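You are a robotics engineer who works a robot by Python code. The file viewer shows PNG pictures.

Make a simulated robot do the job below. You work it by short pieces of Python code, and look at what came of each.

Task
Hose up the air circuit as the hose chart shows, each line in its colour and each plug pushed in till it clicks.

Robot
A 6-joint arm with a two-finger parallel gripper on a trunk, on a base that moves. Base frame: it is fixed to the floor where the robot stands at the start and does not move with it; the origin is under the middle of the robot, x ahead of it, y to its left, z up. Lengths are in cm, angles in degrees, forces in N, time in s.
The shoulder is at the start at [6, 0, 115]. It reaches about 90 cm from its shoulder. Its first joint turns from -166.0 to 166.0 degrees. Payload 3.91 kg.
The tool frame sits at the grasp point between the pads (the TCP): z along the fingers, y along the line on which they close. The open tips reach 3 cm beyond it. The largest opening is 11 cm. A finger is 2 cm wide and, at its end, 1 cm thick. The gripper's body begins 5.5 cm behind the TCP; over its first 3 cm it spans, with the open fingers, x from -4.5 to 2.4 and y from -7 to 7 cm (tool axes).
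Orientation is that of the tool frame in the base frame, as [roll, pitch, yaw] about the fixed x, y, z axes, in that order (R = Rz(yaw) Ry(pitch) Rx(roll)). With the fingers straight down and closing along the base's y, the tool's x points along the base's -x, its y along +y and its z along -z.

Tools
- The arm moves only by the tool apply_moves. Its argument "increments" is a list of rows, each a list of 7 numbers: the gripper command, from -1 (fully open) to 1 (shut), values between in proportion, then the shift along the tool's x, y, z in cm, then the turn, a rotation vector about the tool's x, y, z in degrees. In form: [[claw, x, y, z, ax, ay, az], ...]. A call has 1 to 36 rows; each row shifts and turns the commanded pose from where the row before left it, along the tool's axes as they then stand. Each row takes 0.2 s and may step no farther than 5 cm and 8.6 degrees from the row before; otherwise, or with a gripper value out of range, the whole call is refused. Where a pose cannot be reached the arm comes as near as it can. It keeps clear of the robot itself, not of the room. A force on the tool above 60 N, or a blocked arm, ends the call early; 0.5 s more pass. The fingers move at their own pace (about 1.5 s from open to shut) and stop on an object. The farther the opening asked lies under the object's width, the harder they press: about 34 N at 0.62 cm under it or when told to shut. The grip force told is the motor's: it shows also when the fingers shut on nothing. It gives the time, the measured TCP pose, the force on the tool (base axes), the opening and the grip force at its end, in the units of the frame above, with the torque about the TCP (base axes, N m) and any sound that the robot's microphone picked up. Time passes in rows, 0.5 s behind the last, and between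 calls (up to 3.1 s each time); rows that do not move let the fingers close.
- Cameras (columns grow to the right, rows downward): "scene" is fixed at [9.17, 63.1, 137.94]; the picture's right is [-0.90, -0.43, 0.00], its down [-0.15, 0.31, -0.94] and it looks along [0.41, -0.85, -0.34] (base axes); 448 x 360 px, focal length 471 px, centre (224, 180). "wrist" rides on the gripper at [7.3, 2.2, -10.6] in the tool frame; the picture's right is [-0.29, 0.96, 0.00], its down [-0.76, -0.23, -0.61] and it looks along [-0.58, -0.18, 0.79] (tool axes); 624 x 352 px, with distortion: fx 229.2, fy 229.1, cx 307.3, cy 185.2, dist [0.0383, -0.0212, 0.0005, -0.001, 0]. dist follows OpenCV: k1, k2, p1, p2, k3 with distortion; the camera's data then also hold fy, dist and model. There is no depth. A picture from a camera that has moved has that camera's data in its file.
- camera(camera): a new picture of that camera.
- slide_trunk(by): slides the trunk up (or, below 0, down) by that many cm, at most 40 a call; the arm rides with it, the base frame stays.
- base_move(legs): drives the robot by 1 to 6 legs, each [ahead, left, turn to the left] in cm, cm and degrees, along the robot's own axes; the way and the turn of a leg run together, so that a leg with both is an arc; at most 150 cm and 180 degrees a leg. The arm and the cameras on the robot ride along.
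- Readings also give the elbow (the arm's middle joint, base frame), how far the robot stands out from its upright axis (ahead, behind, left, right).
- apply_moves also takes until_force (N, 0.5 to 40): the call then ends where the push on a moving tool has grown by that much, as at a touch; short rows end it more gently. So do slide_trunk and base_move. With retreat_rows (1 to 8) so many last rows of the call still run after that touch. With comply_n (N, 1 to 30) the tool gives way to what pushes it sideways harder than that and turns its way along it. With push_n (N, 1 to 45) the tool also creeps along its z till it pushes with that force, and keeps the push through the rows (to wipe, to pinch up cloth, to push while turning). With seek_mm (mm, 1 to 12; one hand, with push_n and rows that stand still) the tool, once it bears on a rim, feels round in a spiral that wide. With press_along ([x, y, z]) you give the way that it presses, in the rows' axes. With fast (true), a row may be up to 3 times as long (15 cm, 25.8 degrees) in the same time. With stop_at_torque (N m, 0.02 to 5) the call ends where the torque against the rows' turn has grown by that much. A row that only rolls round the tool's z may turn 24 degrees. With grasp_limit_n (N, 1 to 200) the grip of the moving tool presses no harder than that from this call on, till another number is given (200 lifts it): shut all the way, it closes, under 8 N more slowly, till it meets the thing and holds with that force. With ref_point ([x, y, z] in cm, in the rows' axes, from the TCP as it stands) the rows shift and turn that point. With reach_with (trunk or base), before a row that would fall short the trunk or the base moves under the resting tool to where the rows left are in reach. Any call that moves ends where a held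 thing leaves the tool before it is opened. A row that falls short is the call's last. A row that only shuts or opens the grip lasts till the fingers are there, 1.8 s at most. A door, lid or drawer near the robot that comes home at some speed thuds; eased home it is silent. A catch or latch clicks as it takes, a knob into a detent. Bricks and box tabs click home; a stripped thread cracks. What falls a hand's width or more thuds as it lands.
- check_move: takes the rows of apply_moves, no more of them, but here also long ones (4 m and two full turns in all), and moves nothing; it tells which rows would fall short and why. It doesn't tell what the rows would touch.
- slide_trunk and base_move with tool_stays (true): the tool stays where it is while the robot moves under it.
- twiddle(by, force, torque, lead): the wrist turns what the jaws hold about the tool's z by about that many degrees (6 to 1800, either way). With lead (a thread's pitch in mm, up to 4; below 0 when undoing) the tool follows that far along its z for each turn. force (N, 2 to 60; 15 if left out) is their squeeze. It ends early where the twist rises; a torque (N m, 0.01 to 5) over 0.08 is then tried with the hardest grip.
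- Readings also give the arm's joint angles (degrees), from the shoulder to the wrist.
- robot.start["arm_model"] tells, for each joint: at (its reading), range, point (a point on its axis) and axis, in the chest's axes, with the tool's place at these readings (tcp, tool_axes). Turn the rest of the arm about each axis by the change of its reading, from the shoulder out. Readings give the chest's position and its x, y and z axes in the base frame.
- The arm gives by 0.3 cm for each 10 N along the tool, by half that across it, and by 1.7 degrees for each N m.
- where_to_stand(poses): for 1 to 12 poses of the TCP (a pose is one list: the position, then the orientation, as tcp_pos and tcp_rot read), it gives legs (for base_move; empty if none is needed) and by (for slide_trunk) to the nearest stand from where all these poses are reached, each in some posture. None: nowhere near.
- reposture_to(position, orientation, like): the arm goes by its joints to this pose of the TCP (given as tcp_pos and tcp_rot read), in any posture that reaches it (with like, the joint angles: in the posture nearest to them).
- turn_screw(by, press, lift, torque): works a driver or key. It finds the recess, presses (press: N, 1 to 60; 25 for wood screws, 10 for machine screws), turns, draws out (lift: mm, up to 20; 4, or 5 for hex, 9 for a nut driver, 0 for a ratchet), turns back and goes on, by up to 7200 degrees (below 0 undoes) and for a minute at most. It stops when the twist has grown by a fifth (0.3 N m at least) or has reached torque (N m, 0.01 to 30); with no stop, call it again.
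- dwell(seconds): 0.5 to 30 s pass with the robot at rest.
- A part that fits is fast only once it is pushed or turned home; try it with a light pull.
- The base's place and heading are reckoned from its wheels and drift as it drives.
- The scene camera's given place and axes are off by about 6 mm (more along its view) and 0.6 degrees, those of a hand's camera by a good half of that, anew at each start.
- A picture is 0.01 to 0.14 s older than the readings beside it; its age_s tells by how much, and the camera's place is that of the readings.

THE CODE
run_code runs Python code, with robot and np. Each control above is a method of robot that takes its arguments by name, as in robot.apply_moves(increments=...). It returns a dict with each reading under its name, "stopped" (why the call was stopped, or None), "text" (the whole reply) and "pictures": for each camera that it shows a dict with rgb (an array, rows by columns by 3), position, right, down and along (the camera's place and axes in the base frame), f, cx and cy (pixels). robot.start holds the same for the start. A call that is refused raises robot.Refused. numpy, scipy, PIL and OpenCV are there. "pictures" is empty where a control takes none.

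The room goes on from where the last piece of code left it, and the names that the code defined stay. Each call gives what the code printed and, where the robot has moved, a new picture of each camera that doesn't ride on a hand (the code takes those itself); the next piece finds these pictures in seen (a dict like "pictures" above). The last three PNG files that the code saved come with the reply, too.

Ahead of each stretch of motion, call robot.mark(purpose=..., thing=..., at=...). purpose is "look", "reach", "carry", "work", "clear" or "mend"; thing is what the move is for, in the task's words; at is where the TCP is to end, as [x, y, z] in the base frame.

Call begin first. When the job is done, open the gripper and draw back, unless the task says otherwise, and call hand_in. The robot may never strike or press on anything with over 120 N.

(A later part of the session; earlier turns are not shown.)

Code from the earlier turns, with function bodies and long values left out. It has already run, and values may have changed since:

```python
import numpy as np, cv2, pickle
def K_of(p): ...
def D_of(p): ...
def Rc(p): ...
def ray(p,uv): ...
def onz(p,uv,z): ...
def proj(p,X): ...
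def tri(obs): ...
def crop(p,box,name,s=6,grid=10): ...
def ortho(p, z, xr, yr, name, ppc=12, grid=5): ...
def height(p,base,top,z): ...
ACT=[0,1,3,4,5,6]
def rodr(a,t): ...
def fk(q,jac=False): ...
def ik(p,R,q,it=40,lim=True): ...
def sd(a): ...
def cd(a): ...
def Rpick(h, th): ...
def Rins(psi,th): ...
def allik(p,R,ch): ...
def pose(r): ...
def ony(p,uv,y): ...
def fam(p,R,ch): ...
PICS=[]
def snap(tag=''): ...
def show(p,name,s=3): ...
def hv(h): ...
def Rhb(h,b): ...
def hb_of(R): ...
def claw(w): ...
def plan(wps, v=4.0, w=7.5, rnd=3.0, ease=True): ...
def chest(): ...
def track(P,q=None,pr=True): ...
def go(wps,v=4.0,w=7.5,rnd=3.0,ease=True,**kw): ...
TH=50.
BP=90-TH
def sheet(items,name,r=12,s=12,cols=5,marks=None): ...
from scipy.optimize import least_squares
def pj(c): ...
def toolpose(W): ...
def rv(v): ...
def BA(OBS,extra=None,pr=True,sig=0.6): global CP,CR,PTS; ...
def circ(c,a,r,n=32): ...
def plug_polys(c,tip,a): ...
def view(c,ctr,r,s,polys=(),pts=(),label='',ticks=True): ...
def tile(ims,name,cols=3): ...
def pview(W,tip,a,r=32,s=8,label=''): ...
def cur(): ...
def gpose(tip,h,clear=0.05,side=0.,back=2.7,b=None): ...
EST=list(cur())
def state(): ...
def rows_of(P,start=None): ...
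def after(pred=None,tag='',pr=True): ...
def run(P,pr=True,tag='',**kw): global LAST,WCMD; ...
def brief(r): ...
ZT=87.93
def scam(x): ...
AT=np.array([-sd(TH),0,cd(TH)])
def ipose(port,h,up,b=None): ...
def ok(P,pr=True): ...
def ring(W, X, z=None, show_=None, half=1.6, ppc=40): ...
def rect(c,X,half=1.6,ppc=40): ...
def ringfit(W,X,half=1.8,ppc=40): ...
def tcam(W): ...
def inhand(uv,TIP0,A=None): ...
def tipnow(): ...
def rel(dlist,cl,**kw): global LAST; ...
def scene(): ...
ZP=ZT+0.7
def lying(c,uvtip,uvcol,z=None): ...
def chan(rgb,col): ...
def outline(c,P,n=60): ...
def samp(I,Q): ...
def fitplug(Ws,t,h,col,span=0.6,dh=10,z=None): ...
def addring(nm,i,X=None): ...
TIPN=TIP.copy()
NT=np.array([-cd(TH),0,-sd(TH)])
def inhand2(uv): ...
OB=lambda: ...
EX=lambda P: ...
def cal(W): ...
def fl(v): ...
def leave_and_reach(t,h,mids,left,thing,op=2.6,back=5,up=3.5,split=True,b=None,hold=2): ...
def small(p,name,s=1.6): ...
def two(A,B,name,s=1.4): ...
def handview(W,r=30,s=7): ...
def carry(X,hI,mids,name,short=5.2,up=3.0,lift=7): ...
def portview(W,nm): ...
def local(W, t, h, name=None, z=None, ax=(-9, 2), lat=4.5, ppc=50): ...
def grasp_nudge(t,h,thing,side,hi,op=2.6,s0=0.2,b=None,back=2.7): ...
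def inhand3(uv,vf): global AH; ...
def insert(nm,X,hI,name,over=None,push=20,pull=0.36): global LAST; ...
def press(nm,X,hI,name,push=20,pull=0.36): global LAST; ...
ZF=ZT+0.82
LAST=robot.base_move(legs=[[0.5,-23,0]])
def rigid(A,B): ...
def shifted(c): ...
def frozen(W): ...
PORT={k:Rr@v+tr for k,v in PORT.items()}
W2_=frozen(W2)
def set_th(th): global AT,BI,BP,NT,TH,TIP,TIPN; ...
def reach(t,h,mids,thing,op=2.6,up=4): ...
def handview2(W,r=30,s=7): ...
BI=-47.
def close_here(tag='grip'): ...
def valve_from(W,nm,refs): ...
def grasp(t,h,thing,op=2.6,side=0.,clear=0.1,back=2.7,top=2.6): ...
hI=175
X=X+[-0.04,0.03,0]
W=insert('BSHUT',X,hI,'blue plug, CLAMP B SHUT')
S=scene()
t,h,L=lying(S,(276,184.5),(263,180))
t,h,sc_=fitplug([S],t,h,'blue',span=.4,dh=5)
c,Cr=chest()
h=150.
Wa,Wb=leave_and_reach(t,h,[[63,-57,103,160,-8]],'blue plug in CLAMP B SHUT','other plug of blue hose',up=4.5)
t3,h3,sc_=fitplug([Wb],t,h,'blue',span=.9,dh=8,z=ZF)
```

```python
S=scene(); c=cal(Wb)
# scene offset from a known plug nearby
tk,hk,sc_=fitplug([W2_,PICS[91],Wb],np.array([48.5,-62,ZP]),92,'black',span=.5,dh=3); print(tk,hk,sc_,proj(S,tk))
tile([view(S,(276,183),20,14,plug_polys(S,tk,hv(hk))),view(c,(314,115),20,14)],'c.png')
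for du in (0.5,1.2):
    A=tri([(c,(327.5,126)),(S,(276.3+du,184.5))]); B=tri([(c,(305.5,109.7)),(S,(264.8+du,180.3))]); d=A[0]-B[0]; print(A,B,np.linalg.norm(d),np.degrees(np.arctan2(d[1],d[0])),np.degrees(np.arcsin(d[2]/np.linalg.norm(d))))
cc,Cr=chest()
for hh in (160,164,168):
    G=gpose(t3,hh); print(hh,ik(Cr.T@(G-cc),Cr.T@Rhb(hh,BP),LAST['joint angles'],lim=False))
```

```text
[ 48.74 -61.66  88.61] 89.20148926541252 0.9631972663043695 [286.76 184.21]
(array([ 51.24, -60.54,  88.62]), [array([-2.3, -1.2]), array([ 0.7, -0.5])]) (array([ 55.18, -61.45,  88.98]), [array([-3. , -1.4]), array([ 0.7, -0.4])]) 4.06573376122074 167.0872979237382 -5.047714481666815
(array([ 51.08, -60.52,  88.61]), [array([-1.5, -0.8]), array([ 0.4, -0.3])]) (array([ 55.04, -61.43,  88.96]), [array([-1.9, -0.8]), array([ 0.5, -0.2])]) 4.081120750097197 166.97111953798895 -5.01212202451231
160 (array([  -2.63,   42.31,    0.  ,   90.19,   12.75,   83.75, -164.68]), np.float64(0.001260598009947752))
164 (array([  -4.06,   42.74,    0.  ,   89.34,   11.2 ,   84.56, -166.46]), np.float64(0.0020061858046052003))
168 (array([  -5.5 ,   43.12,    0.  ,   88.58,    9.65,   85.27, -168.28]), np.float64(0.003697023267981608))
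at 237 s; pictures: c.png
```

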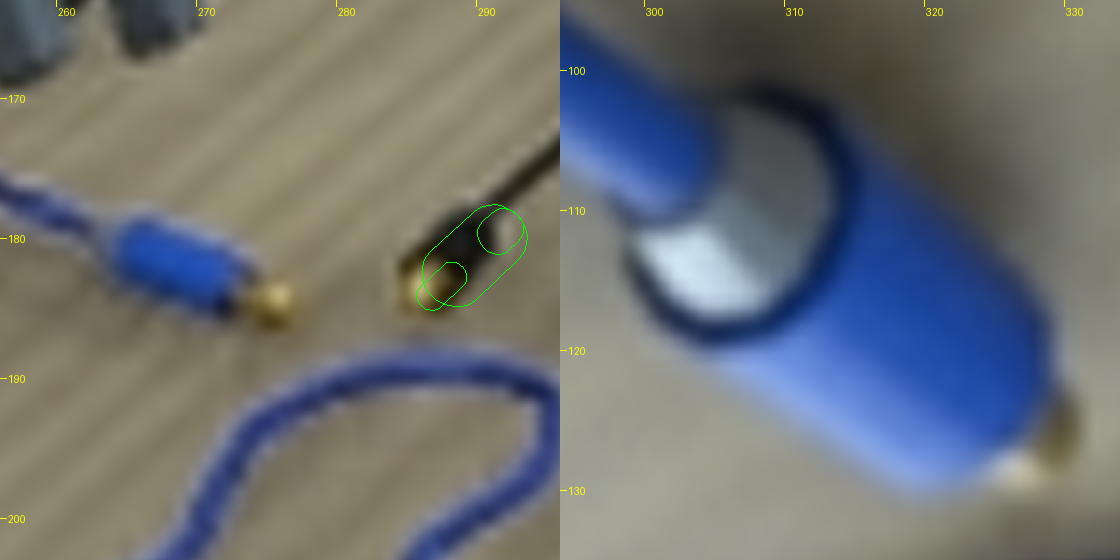

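```python
t=np.array([50.85,-60.5,ZP]); h=166
G=gpose(t,h); robot.mark(purpose='reach',thing='other plug of blue hose',at=fl(G))
P=np.array([[*gpose(t,hh,clear=cl,back=2.7+bk),hh,BP,2.6] for cl,bk,hh in [(3.6,.9,157),(2.6,.3,164),(1.3,0,h),(.6,0,h),(.35,0,h),(.2,0,h),(.1,0,h)]]); ok(P)
run(P,until_force=5); assert EST[0][2]-3*cd(BP)-sd(BP)<ZT+0.32
Wg=close_here()
hI=170
H=ipose(PORT['V7'],hI,3.0)+5.2*hv(hI); s0=state()
P=plan([[*(s0[:3]+[1,0,7]),163,BP-6,0],[62,-57,107,162,-8,0],[74,-54,113,167,-44,0],[81,-53.5,110,170,-52,0],[*H,hI,BI,0]]); ok(P)
robot.mark(purpose='carry',thing='blue plug to VALVES 7',at=fl(ipose(PORT['V7'],hI,0)))
W=run(P,tag='pre port')
X,im=portview(W,'V7'); S=scene(); small(W,'a.png'); tile([handview(Wg),handview(W),im],'b.png'); crop(S,(110,70,320,230),'c.png',5)
```

```text
rows 7 err 0.01 min [  -5.   39.   86.   10.   85. -167.] max [   0.   43.   88.   17.   90. -158.] step [3. 1. 2. 3. 2. 5.] end [  -5.   43.   88.   10.   85. -167.]
clock: 239.7 | wrist_force: [0.3, 0.2, -0.6] | torque: [0.01, -0.01, 0.0] | gripper_width: 2.54 | gripper_force: 0.0 | joint angles: [-4.7, 43.2, 0.0, 88.1, 10.4, 85.6, -167.7] | stops so far: 1, the hardest at 79 N | hb [166.3  38. ] | stopped: None
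   pic 100 est [ 55.25 -61.51  90.97] tcp [ 55.27 -61.48  90.98] cam [ 55.19 -61.36  90.9 ] pred [ 55.26 -61.6   91.01]
clock: 240.4 | wrist_force: [-0.5, -0.4, 2.5] | torque: [-0.06, 0.07, 0.01] | gripper_width: 1.34 | gripper_force: 34.2 | joint angles: [-4.6, 43.3, 0.0, 87.9, 10.3, 85.8, -167.7] | stops so far: 1, the hardest at 79 N | hb [166.3  38.2] | stopped: None
   pic 101 est [ 55.26 -61.57  90.98] tcp [ 55.37 -61.64  91.11] cam [ 55.17 -61.62  90.87] pred [ 55.25 -61.51  90.97]
lowest corner z 88.00243120212969
rows 17 err 0.00 min [ -24.   17.   74.  -54.   28. -168.] max [  -5.   43.   88.   10.   88. -110.] step [3. 5. 2. 8. 6. 5.] end [ -21.   40.   74.  -54.   28. -110.]
clock: 244.4 | wrist_force: [0.5, -0.6, 0.2] | torque: [0.02, 0.03, 0.02] | gripper_width: 1.34 | gripper_force: 34.1 | joint angles: [-20.6, 39.8, 0.0, 74.4, -54.1, 28.1, -110.6] | stops so far: 1, the hardest at 79 N | hb [169.8 -52.1] | stopped: None
   pic 102 est [ 85.28 -53.41 103.68] tcp [ 85.13 -53.43 103.85] cam [ 85.29 -53.55 103.67] pred [ 85.34 -53.33 103.59]
V7 ring [ 92.72 -54.46  96.  ] vs [ 92.71 -54.62  96.  ] r0 0.975 score 12.3
at 245 s; pictures: scene, a.png, b.png, c.png
```

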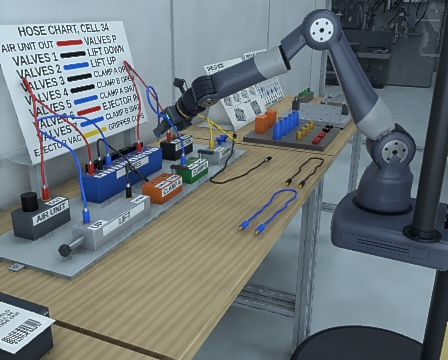

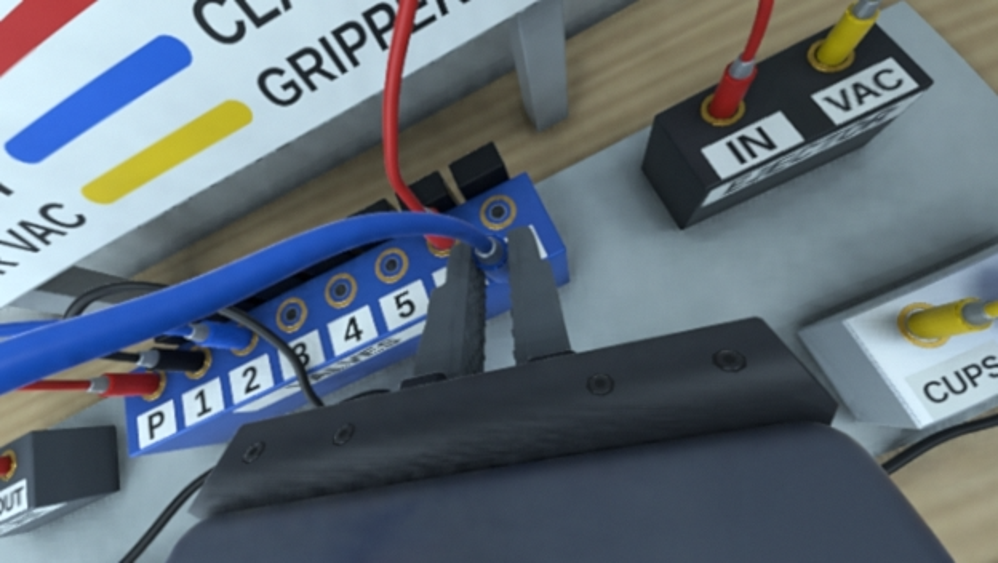

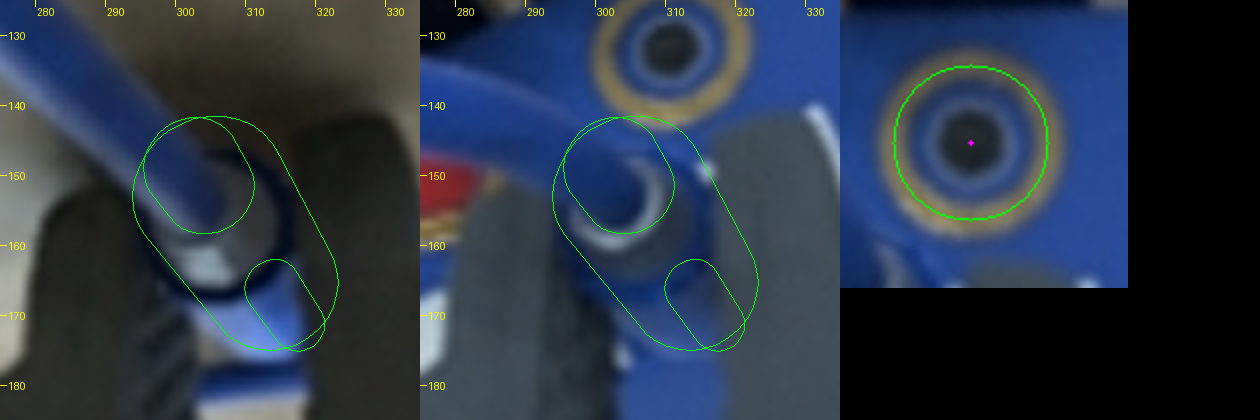

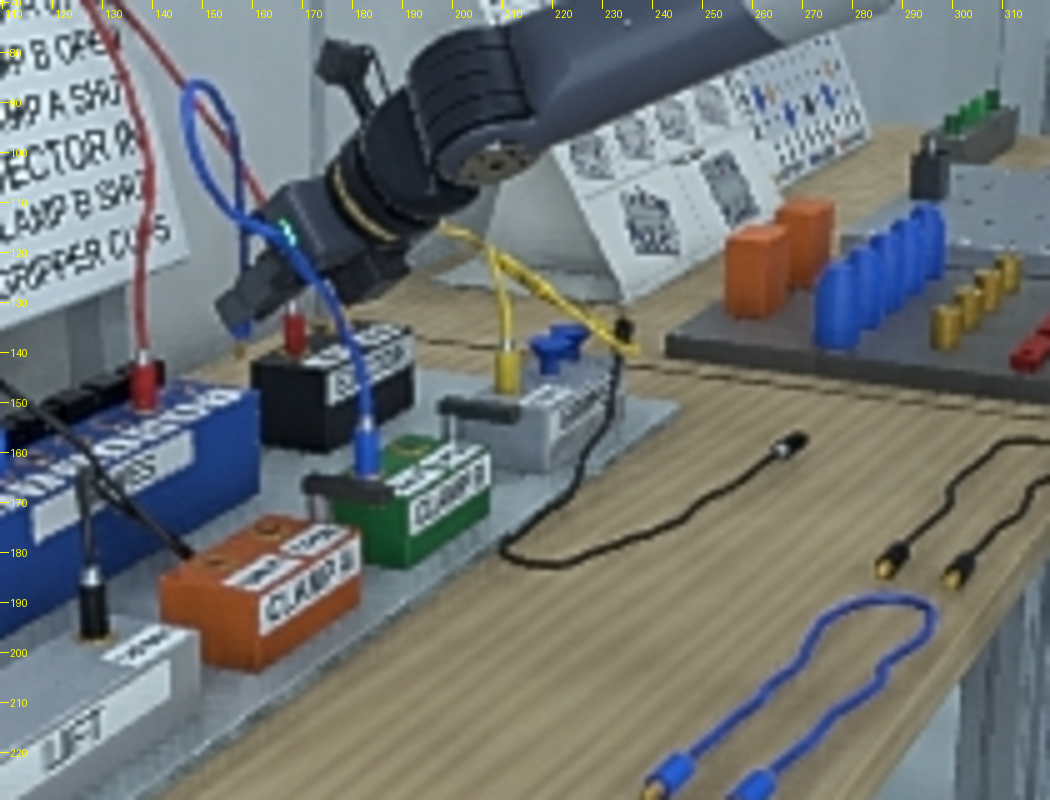

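```python
def inhand3(uv,vf,t0=0.,st=2.5):
    global AH
    c=tcam(PICS[-1])
    def mod(x):
        A=cd(x[3])*AT+sd(x[3])*NT; mid=TIPN-3.3*AT+x[0]*AT+x[1]*NT+[0,x[2],0]; return mid+3.3*A,A
    def f(x):
        T,A=mod(x); return np.r_[(proj(c,T-4.25*A)-uv)/.4,(proj(c,circ(T-1.45*A,A,.7,64))[:,1].max()+0.3-vf)/.4,(x-[0,-t0*.025,0,t0])/[.35,.07,.025,st]]
    x=least_squares(f,np.zeros(4)).x; print('inhand axial,perp,y,tilt',x); T,AH=mod(x); return T
TIP=inhand3((305.7,157.3),176.8,t0=-4)
tilt=np.degrees(np.arctan2(AH@NT,AH@AT)); BI=-(TH+tilt); print(BI)
im=handview2(Wg,s=8)
X=0.5*(X+valve_from(W,'V7',['V5']))
W=insert('V7',X,hI,'blue plug, VALVES 7')
S=scene(); tile([im,handview2(W,s=8)],'b.png'); crop(S,(100,60,300,220),'c.png',4,0)
```

```text
inhand axial,perp,y,tilt [ 0.2   0.18 -0.02 -4.67]
-47.33494126582198
V5 [0.01 0.11 0.  ] 0.975 13.7
over [ 0.12 -0.03  0.48] F [0.2, -0.7, -0.1]
6.6 s ['wrist_force: [-3.0, -0.5, 3.0]', 'gripper_width: 1.34', 'the tool went since the first touch: [-0.38, 0.0, -1.41]', 'heard: snap', 'stopped in row 10: it sank and bears again, or is held from two sides; the commanded pose is now the measured one'] [170.  -49.6] tip [-0.02 -0.02 -1.44]
PULL [-1.04, 1.98, -7.13] tip [-0.03  0.01 -1.52] []
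at 255 s; pictures: scene, b.png, c.png
```

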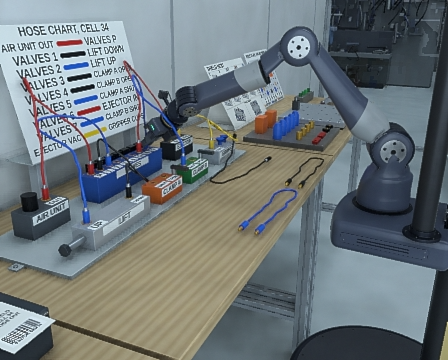

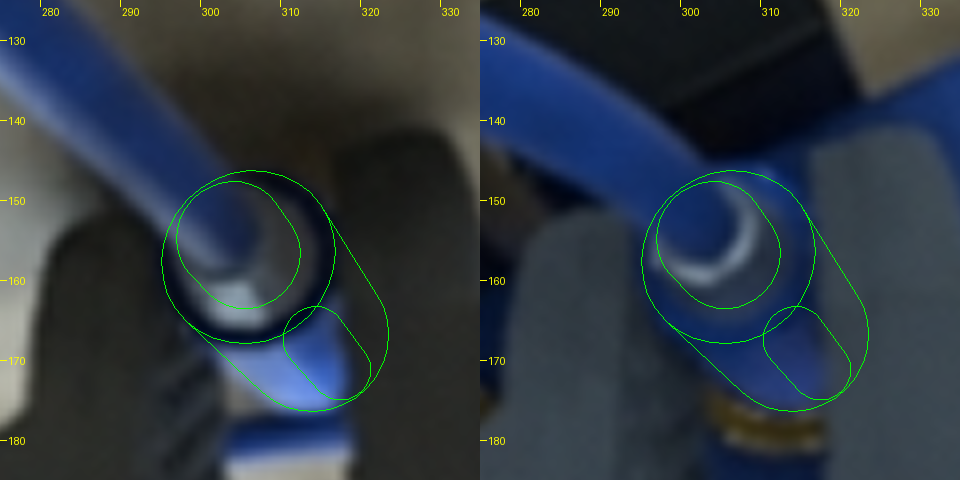

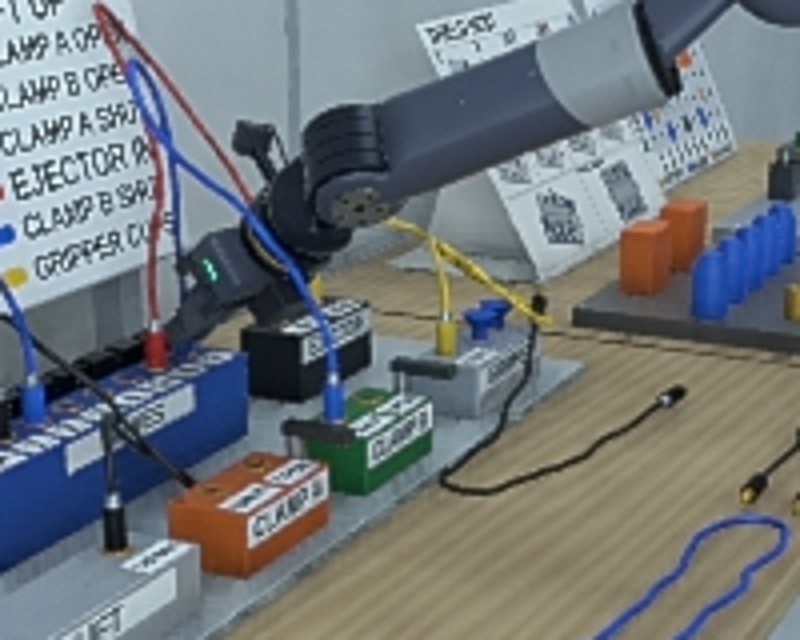

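```python
set_th(50)
tb,hb=np.array([48.7,-61.75,ZP]),91.5
Wa,Wb=leave_and_reach(tb,hb,[[74,-56,108,160,-35],[57,-64,104,120,10]],'blue plug in VALVES 7','black hose plug',up=4,back=6)
t3,h3,sc_=fitplug([Wb],tb,hb,'black',span=.4,dh=4,z=ZF); print(t3,h3,sc_)
S=scene()
two(Wa,Wb,'a.png'); tile([pview(Wb,t3,hv(h3),r=30,s=7)],'c.png'); crop(S,(60,50,260,220),'b.png',4,0)
```

```text
rows 22 err 0.00 min [ -21.   15.   63.  -45.   28. -142.] max [  26.   50.  117.   37.   74. -121.] step [5. 5. 5. 5. 6. 5.] end [  26.   22.  117.   37.   68. -142.]
clock: 261.0 | wrist_force: [0.3, 0.5, -0.4] | torque: [0.0, -0.01, 0.0] | gripper_width: 2.56 | gripper_force: 0.1 | joint angles: [25.4, 22.7, 0.0, 116.4, 38.1, 67.4, -142.4] | stops so far: 1, the hardest at 79 N | hb [91.6 40. ] | stopped: None
   pic 107 est [ 48.91 -67.89  94.78] tcp [ 48.9  -67.9   94.57] cam [ 49.02 -67.92  94.72] pred [ 48.86 -67.88  94.92]
[ 48.52 -61.87  88.75] 93.74315916866078 0.33640928452506763
at 261 s; pictures: scene, a.png, c.png, b.png
```

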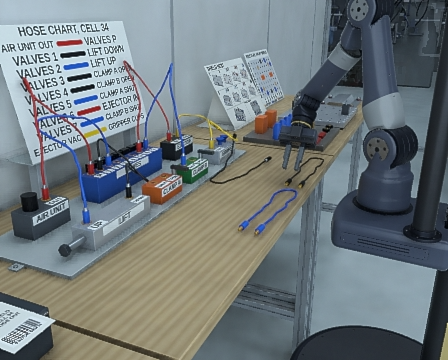

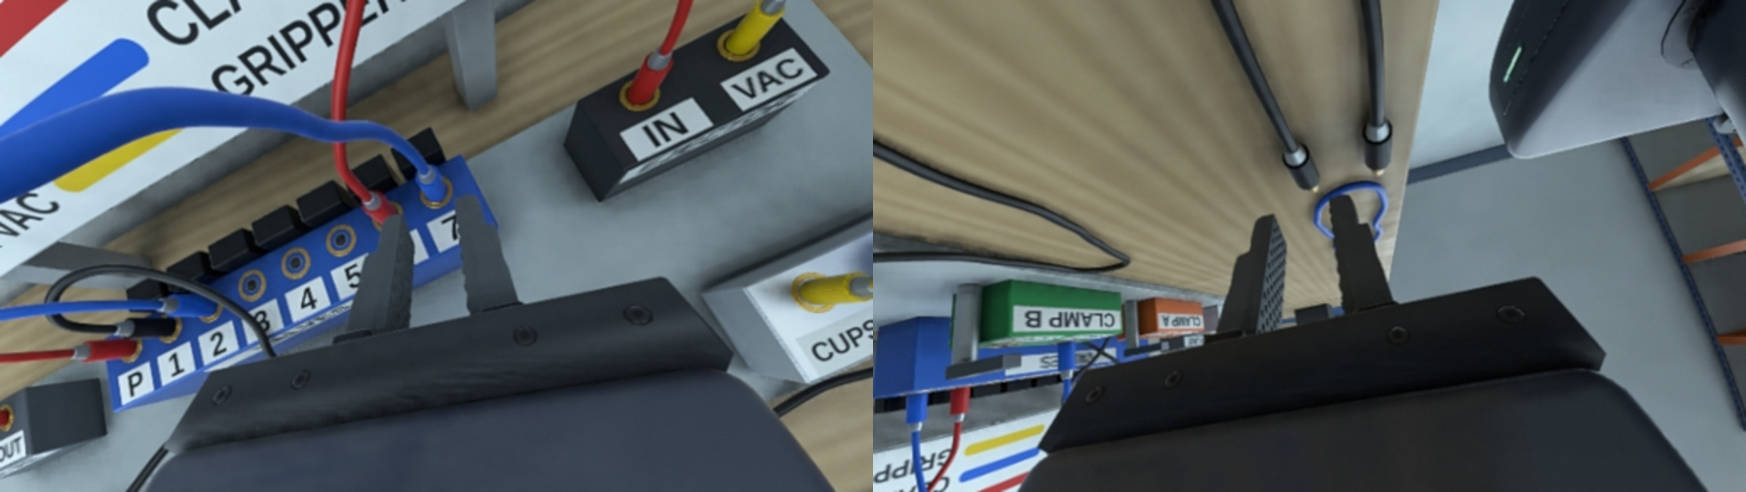

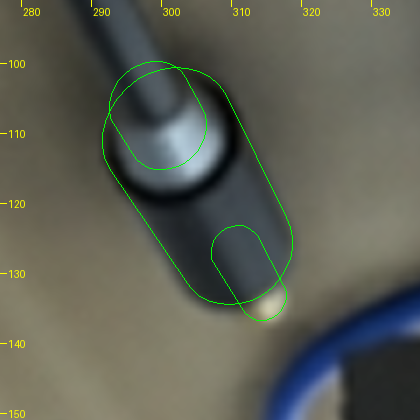

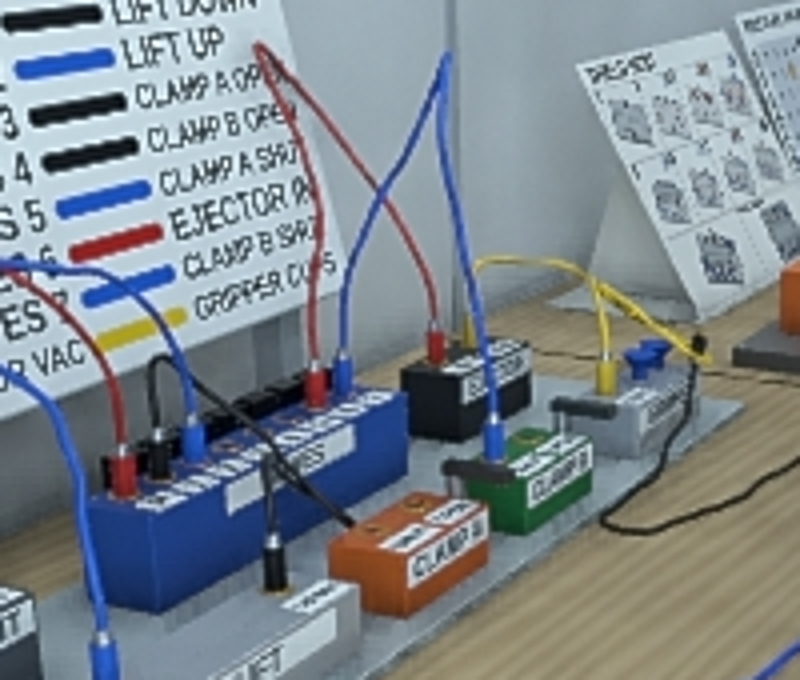

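```python
Wg=grasp(np.array([48.57,-61.8,ZP]),93,'black hose plug',clear=0.12)
hI=174
W=carry(PORT['AOPEN'],hI,[[55,-57,103,135,-2]],'black plug to CLAMP A OPEN')
X,im=portview(W,'AOPEN'); S=scene(); small(W,'a.png'); tile([handview(Wg),handview(W),im],'b.png'); crop(S,(130,90,340,250),'c.png',5)
```

```text
F [0.9, 1.8, 1.6] None
clock: 264.0 | wrist_force: [-1.3, 0.2, 2.1] | torque: [0.01, 0.04, 0.04] | gripper_width: 1.34 | gripper_force: 34.5 | joint angles: [22.4, 28.5, 0.0, 118.2, 41.0, 61.1, -146.3] | stops so far: 1, the hardest at 79 N | hb [92.7 39.9] | stopped: None
   pic 109 est [ 48.93 -66.34  90.93] tcp [ 49.02 -66.32  90.89] cam [ 48.94 -66.3   90.93] pred [ 48.89 -66.36  90.95]
lowest corner z 87.98955437209847
rows 18 err 0.00 min [ -43.   12.   90.  -66.   38. -146.] max [ 22.  33. 118.  41.  70. -85.] step [ 6.  7.  3. 10.  5.  6.] end [-43.  33.  90. -66.  38. -85.]
clock: 268.7 | wrist_force: [-0.1, -0.1, -1.0] | torque: [0.05, 0.02, -0.01] | gripper_width: 1.34 | gripper_force: 34.2 | joint angles: [-43.1, 32.1, 0.0, 91.0, -66.0, 38.0, -84.8] | stops so far: 1, the hardest at 79 N | hb [174.1 -50.2] | stopped: None
   pic 110 est [ 69.89 -39.79 101.3 ] tcp [ 69.88 -39.84 101.36] cam [ 69.76 -39.94 101.4 ] pred [ 69.96 -39.69 101.22]
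AOPEN ring [ 77.4  -40.52  93.55] vs [ 77.37 -40.46  93.55] r0 0.975 score 13.9
at 269 s; pictures: scene, a.png, b.png, c.png
```

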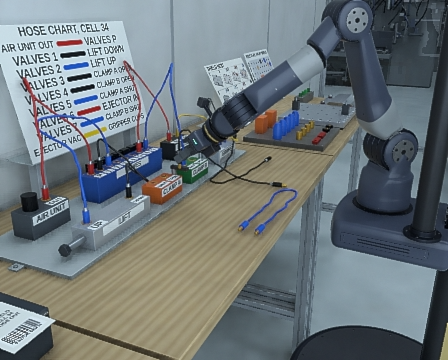

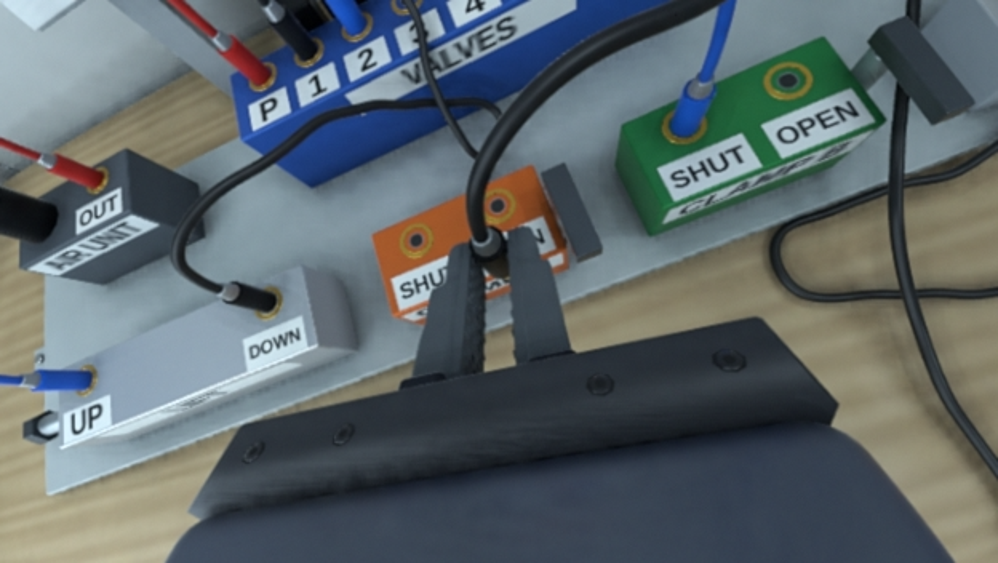

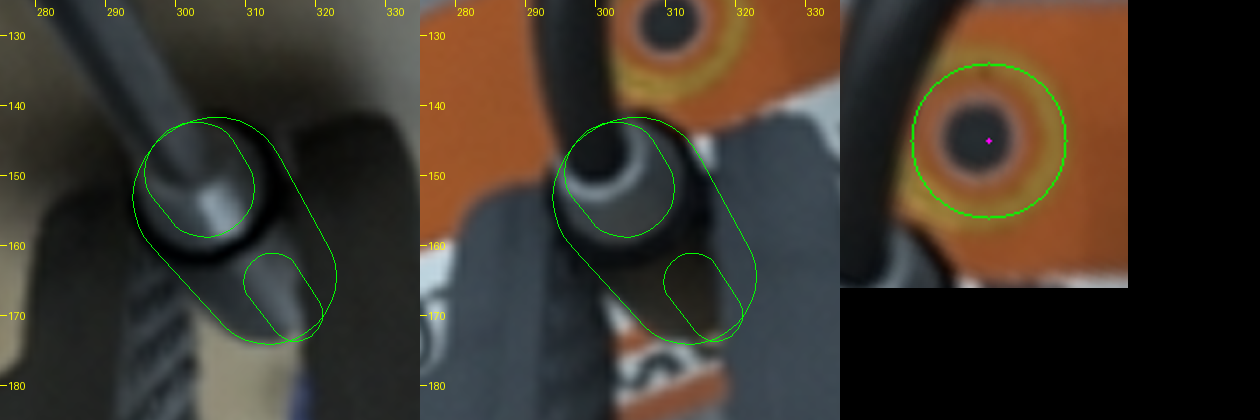

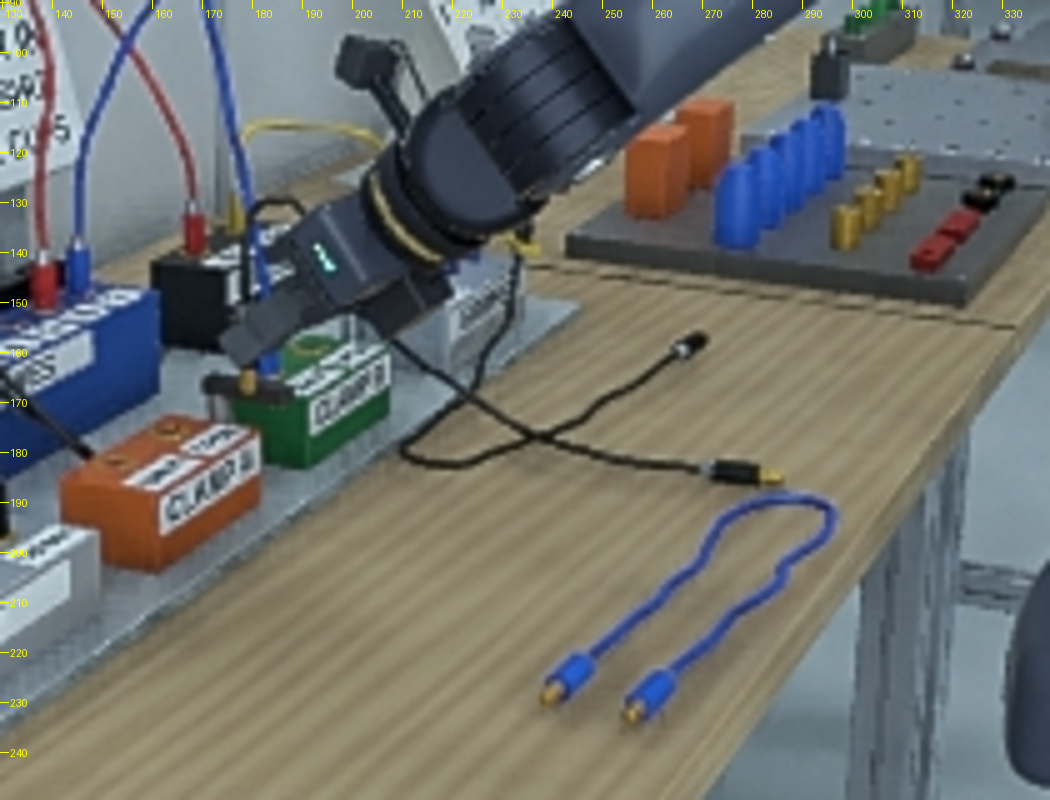

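```python
def holefit(W,X,half=0.9,ppc=40):
    c=cal(W); im,P=rect(c,X,half,ppc); g=im.astype(float).max(2)
    n=int(.62*ppc); a=np.arange(-n,n+1)/ppc; rr=np.hypot(*np.meshgrid(a,a)); k1=(rr<.33)*1.; k2=((rr>.47)&(rr<.6))*1.; k=k2/k2.sum()-k1/k1.sum()
    sc=cv2.filter2D(g,-1,k,borderType=cv2.BORDER_REPLICATE); i=np.unravel_index(sc.argmax(),sc.shape); return P[i],sc[i]
X=onz(cal(W),(310.2,128.3),93.55); print(X,holefit(W,PORT['AOPEN'])); 
for nm in ('ASHUT','BOPEN'): print(nm,holefit(W,PORT[nm]),PORT[nm])
TIP=inhand3((304.3,152),174.5)
W=insert('AOPEN',X,hI,'black plug, CLAMP A OPEN')
S=scene(); crop(S,(200,130,320,210),'c.png',8)
```

```text
[ 77.44 -40.34  93.55] (array([ 77.43, -40.37,  93.55]), np.float64(85.49308052334854))
ASHUT (array([ 77.28, -34.79,  93.55]), np.float64(88.51442931603019)) [ 77.16 -34.78  93.55]
BOPEN (array([ 77.89, -57.39,  93.55]), np.float64(49.27103765556855)) [ 77.78 -57.47  93.55]
inhand axial,perp,y,tilt [-0.1   0.01 -0.01  0.34]
over [0.03 0.08 0.45] F [-0.4, -0.4, -0.4]
7.1 s ['wrist_force: [-2.1, 0.7, 3.2]', 'gripper_width: 1.34', 'the tool went since the first touch: [-0.38, -0.2, -1.48]', 'heard: snap', 'stopped in row 10: it sank and bears again, or is held from two sides; the commanded pose is now the measured one'] [173.6 -53.2] tip [-0.07 -0.09 -1.54]
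PULL [-0.8, 1.5, -5.37] tip [-0.02 -0.1  -1.46] []
at 279 s; pictures: scene, c.png
```

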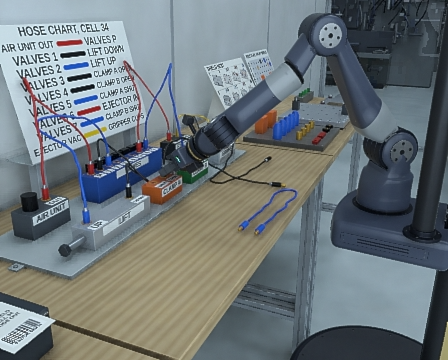

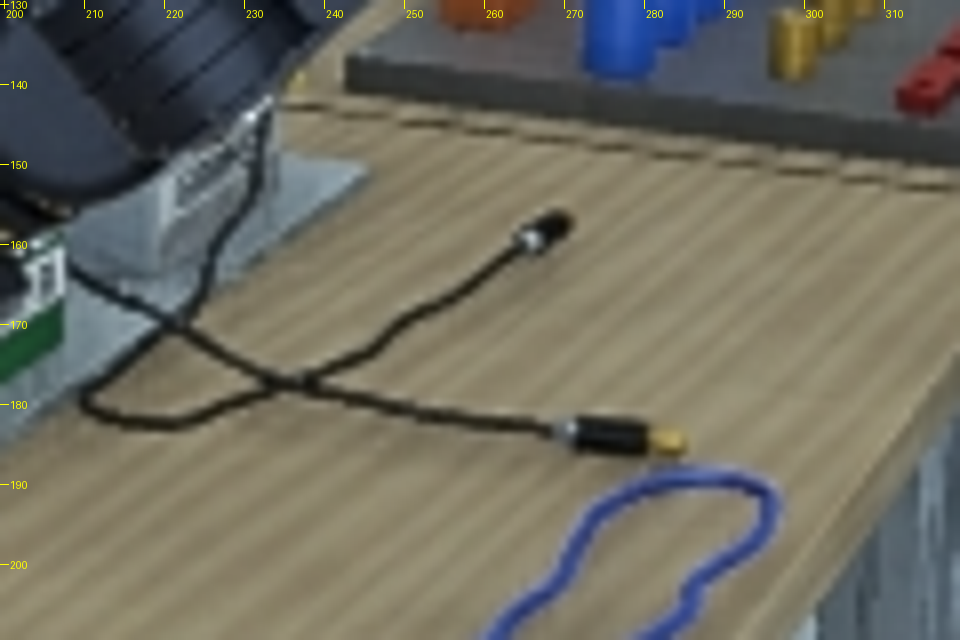

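```python
t,h,L=lying(S,(285+1.5,184.8+.4),(270+1.5,183.3+.4)); print(t,h,L)
set_th(52)
c,Cr=chest()
def famq(p,R,by,bx=15.3):
    cc=np.array([bx,by,c[2]]); return [np.round(q[ACT]).astype(int).tolist() for q in allik(Cr.T@(np.array(p)-cc)+cc,Cr.T@R,cc) if q[5]>0]
for by in (-76,-67,-50,-44,-38):
    print(by,'pick',famq(gpose(t,h),Rhb(h,BP),by))
    for nm,hs in (('V3',(180,195,205)),('V4',(200,)),('BOPEN',(176,182)),('V5',(165,172))):
        print('   ',nm,[(hh,famq(ipose(PORT[nm],hh,0),Rhb(hh,BI),by)) for hh in hs])
```

```text
[ 48.53 -60.78  88.63] -169.93626071538577 4.442466188179105
-76 pick [[-24, 45, 84, 8, 88, -170]]
    V3 [(180, [[-37, 64, 35, -42, 43, -123]]), (195, [[-33, 60, 43, -27, 29, -146]]), (205, [[-30, 59, 45, -6, 24, -172]])]
    V4 [(200, [[-28, 56, 50, -14, 22, -163]])]
    BOPEN [(176, [[-30, 36, 93, -83, 25, -77]]), (182, [[-27, 35, 95, -89, 18, -77]])]
    V5 [(165, [[-34, 62, 38, -49, 50, -110]]), (172, [[-33, 59, 44, -48, 42, -114]])]
-67 pick [[-14, 42, 90, 1, 86, -178]]
    V3 [(180, [[-30, 56, 52, -44, 32, -122]]), (195, [[-25, 53, 56, -20, 20, -156]]), (205, [[-22, 53, 57, 11, 19, 166]])]
    V4 [(200, [[-20, 51, 60, 5, 17, 174]])]
    BOPEN [(176, [[-18, 32, 100, -98, 16, -69]]), (182, [[-15, 31, 101, -113, 10, -59]])]
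    V5 [(165, [[-27, 55, 53, -52, 40, -108]]), (172, [[-25, 53, 57, -50, 33, -115]])]
-50 pick [[8, 42, 91, -12, 84, 166]]
    V3 [(180, [[-13, 47, 68, -35, 16, -139]]), (195, [[-8, 47, 69, 27, 15, 148]]), (205, [[-5, 48, 66, 48, 23, 120]])]
    V4 [(200, [[-3, 47, 68, 47, 21, 123]])]
    BOPEN [(176, [[7, 31, 102, 142, 6, 35]]), (182, [[10, 31, 102, 110, 11, 61]])]
    V5 [(165, [[-10, 47, 67, -51, 24, -117]]), (172, [[-8, 46, 69, -41, 17, -132]])]
-44 pick [[15, 43, 88, -16, 84, 160]]
    V3 [(180, [[-7, 46, 70, -19, 13, -158]]), (195, [[-2, 46, 69, 42, 18, 130]]), (205, [[1, 48, 66, 53, 28, 112]])]
    V4 [(200, [[4, 47, 67, 52, 25, 114]])]
    BOPEN [(176, [[16, 32, 100, 106, 11, 65]]), (182, [[18, 33, 98, 94, 17, 72]])]
    V5 [(165, [[-4, 46, 69, -45, 19, -126]]), (172, [[-2, 46, 70, -27, 14, -149]])]
-38 pick [[22, 46, 83, -20, 84, 154]]
    V3 [(180, [[-1, 45, 71, 5, 12, 175]]), (195, [[5, 47, 69, 50, 22, 119]]), (205, [[8, 49, 65, 56, 33, 106]])]
    V4 [(200, [[10, 49, 65, 55, 31, 109]])]
    BOPEN [(176, [[23, 35, 95, 90, 17, 76]]), (182, [[26, 36, 94, 84, 23, 78]])]
    V5 [(165, [[2, 47, 69, -33, 16, -142]]), (172, [[5, 46, 69, -5, 13, -174]])]
at 279 s; pictures: none, as the robot has not moved
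```

```python
s0=state(); z=EST[1][:,2]
P=np.r_[[[*(s0[:3]-[0,0,.1]),s0[3],s0[4],2.3]]*2,plan([[*(s0[:3]-5*z+[0,0,.5]),s0[3],s0[4],2.3],[61,-47,104,178,-5,2.6]],rnd=2.0)]; P[:5,5]=2.3
ok(P); robot.mark(purpose='clear',thing='black plug in CLAMP A OPEN',at=fl(P[-1][:3]))
Wa=run(P,tag='before base')
t=np.array([48.5,-60.8,ZP]); h=188.
robot.mark(purpose='reach',thing='other plug of black hose',at=fl(gpose(t,h)))
LAST=robot.base_move(legs=[[0.6,-11,0]]); print(LAST['robot x, y, heading'],LAST['stopped'])
Wb=after(None,'after base')
c,Cr=chest()
for hh in (184,187,190): print(hh,ik(Cr.T@(gpose(t,hh)-c),Cr.T@Rhb(hh,BP),[-24,45,0,84,8,88,-170],lim=False))
two(Wa,Wb,'a.png')
```

```text
rows 11 err 0.01 min [ -42.   23.   85.  -78.   34. -149.] max [-30.  42.  91.  -3.  68. -74.] step [ 2.  5.  3. 15.  7. 15.] end [ -30.   23.   85.   -3.   68. -149.]
clock: 282.3 | wrist_force: [0.8, 0.3, 1.0] | torque: [0.0, -0.01, 0.02] | gripper_width: 2.54 | gripper_force: 0.0 | joint angles: [-29.7, 22.8, 0.0, 84.8, -2.8, 67.8, -149.1] | stops so far: 1, the hardest at 79 N | hb [178.   -5.3] | stopped: None
   pic 114 est [ 60.99 -47.   104.14] tcp [ 60.93 -47.03 104.38] cam [ 61.05 -46.95 104.2 ] pred [ 61. -47. 104.]
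[15.84, -77.95, -1.8] None
clock: 283.6 | wrist_force: [0.1, 0.2, -0.3] | torque: [0.0, 0.01, -0.02] | gripper_width: 2.54 | gripper_force: 0.0 | joint angles: [-29.7, 22.8, 0.0, 84.8, -2.9, 67.7, -149.1] | stops so far: 1, the hardest at 79 N | hb [178.   -5.3] | stopped: None
   pic 115 est [ 61.25 -58.08 104.18] tcp [ 61.28 -58.07 104.29] cam [ 61.21 -58.1  104.07] pred None
184 (array([ -24.47,   44.76,    0.  ,   85.06,   11.45,   86.72, -165.71]), np.float64(0.00011599016066702311))
187 (array([ -25.51,   45.06,    0.  ,   84.45,   10.27,   87.3 , -167.14]), np.float64(1.90533045324086e-05))
190 (array([ -26.54,   45.34,    0.  ,   83.91,    9.08,   87.82, -168.59]), np.float64(6.077141441647422e-05))
at 284 s; pictures: scene, a.png
```

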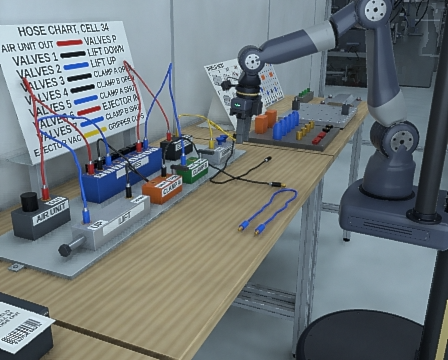

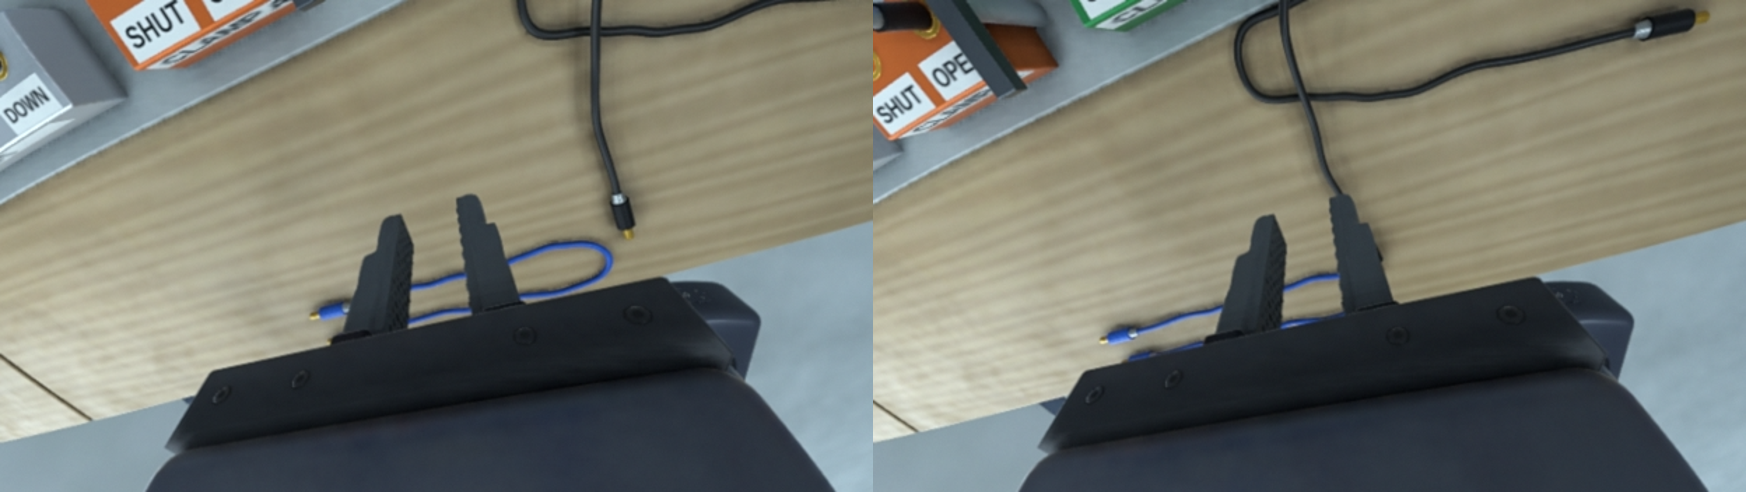

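```python
t1,h1,sc_=fitplug([Wa],t,h,'black',span=.7,dh=6); print(t1,h1,sc_)
tK3,hK3,sc_=fitplug([Wb],onz(cal(Wb),(592,11),ZP),-88,'black',span=.7,dh=6); print('K3',tK3,hK3,sc_)
Wc=reach(t1,min(h1,192),[],'other plug of black hose')
t3,h3,sc_=fitplug([Wc],t1,h1,'black',span=.5,dh=4,z=ZF); print(t3,h3,sc_)
tile([pview(Wc,t3,hv(h3),r=30,s=7),local(Wc,t3,h3,z=ZT+.3,ppc=38)],'c.png')
```

```text
[ 47.78 -61.49  88.61] 189.09210349971914 0.38144920858462794
K3 [ 61.89 -86.17  88.61] -94.89952944188619 0.41068019611070583
rows 7 err 0.00 min [ -30.   23.   82.   -3.   68. -168.] max [ -25.   42.   85.    9.   94. -149.] step [1. 4. 1. 3. 4. 4.] end [ -25.   42.   82.    9.   94. -168.]
clock: 285.5 | wrist_force: [-0.6, 0.0, -0.1] | torque: [-0.01, 0.04, 0.01] | gripper_width: 2.54 | gripper_force: 0.1 | joint angles: [-25.3, 41.6, 0.0, 81.8, 9.1, 93.5, -167.9] | stops so far: 1, the hardest at 79 N | hb [188.9  37.9] | stopped: None
   pic 116 est [ 53.69 -60.53  95.03] tcp [ 53.64 -60.47  95.09] cam [ 53.61 -60.56  95.12] pred [ 53.75 -60.53  94.96]
[ 48.45 -61.35  88.75] 190.9677491394745 0.3612075529240688
at 285 s; pictures: scene, c.png
```

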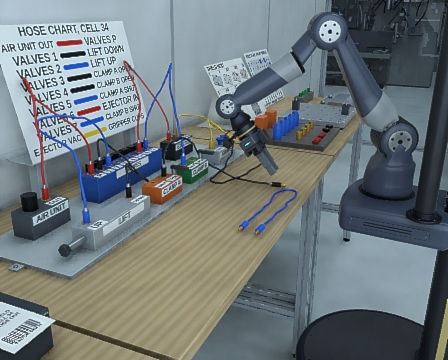

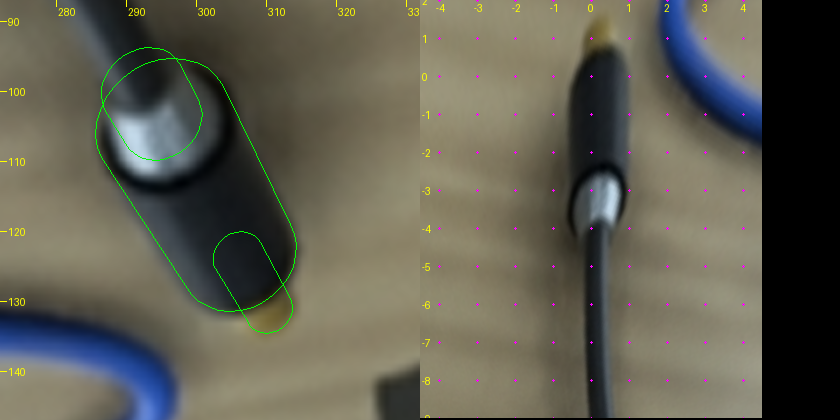

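```python
print(lying(cal(Wa),(449.3,169.5),(441,143)))
Wg=grasp(np.array([48.35,-61.35,ZP]),190.5,'other plug of black hose',clear=0.12)
hI=186
H=ipose(PORT['V3'],hI,3.5)+6.5*hv(hI); s0=state()
P=plan([[*(s0[:3]+[1,1,7]),188,BP-6,0],[59,-50,106,186,-10,0],[72,-42.5,112,186,-46,0],[79.5,-40.5,109,186,-52,0],[*H,hI,BI,0]]); ok(P)
robot.mark(purpose='carry',thing='black plug to VALVES 3',at=fl(ipose(PORT['V3'],hI,0)))
W=run(P,tag='pre port')
X,im=portview(W,'V3'); S=scene(); small(W,'a.png'); tile([handview(Wg),handview(W),im],'b.png'); crop(S,(70,60,250,220),'c.png',5)
```

```text
(array([ 48.54, -61.42,  88.63]), np.float64(-168.3340296745357), np.float64(4.1858577356136175))
F [-0.3, -0.3, -0.6] None
clock: 289.0 | wrist_force: [-0.4, -0.4, 0.4] | mean force: [-0.19, -0.14, 0.07] | torque: [-0.01, -0.02, 0.03] | gripper_width: 1.3 | gripper_force: 34.4 | joint angles: [-26.1, 45.1, 0.0, 84.3, 8.5, 87.9, -169.3] | stops so far: 1, the hardest at 79 N | hb [190.5  38.1] | stopped: None
   pic 118 est [ 52.94 -60.59  91.01] tcp [ 52.98 -60.62  91.05] cam [ 52.97 -60.62  90.97] pred [ 52.91 -60.56  91.01]
lowest corner z 88.03102533945547
rows 17 err 0.00 min [ -45.   24.   54.  -45.   37. -169.] max [ -26.   51.   84.    9.   90. -120.] step [3. 5. 4. 7. 4. 5.] end [ -40.   51.   54.  -45.   37. -120.]
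clock: 292.8 | wrist_force: [-1.7, -2.0, -1.7] | torque: [0.06, -0.03, -0.06] | gripper_width: 1.37 | gripper_force: 34.1 | joint angles: [-40.0, 51.0, 0.0, 54.1, -44.7, 36.2, -120.2] | stops so far: 1, the hardest at 79 N | hb [186.2 -52.1] | stopped: None
   pic 119 est [ 83.58 -40.24 103.98] tcp [ 83.61 -40.22 103.87] cam [ 83.62 -40.23 103.9 ] pred [ 83.54 -40.25 104.09]
V3 ring [ 91.58 -37.79  95.99] vs [ 92.27 -39.33  95.99] r0 0.700 score 0.6
at 293 s; pictures: scene, a.png, b.png, c.png
```

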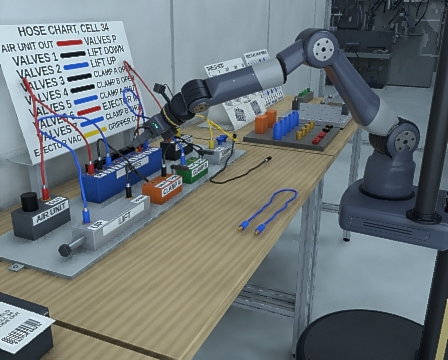

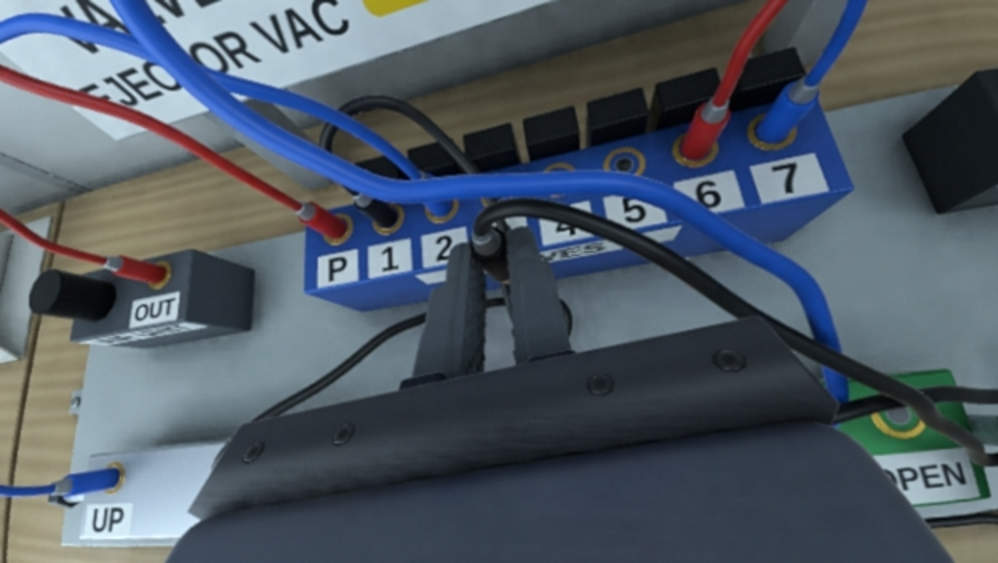

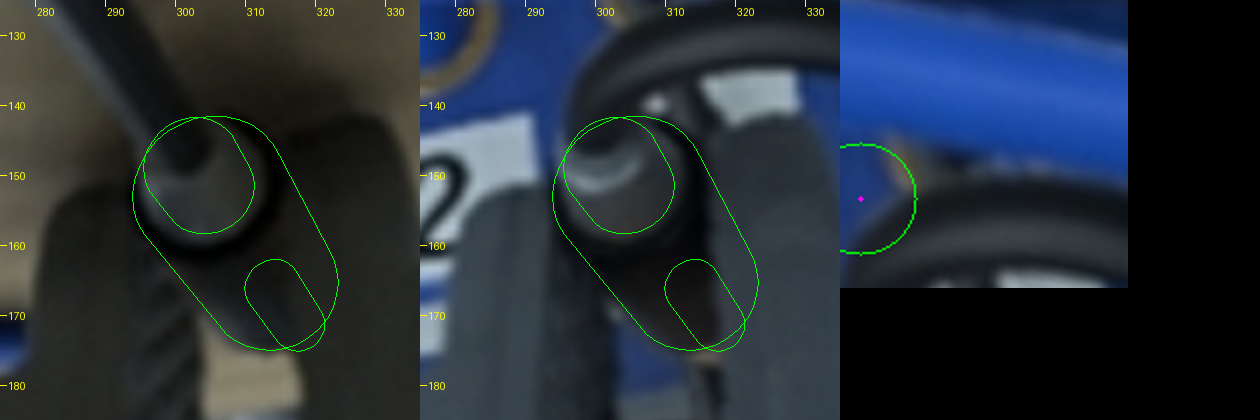

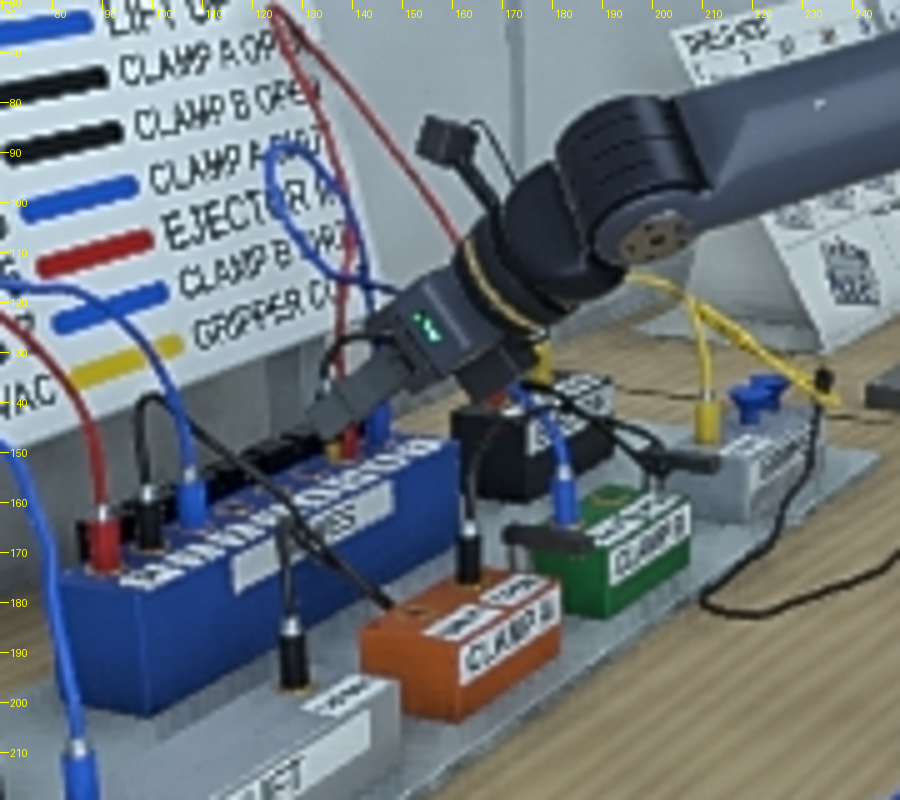

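```python
crop(S,(155,120,225,180),'a.png',14,5); crop(W,(470,180,624,340),'b.png',6)
crop(PICS[110],(480,0,624,130),'c.png',5)
```

```text
at 293 s; pictures: a.png, b.png, c.png
```

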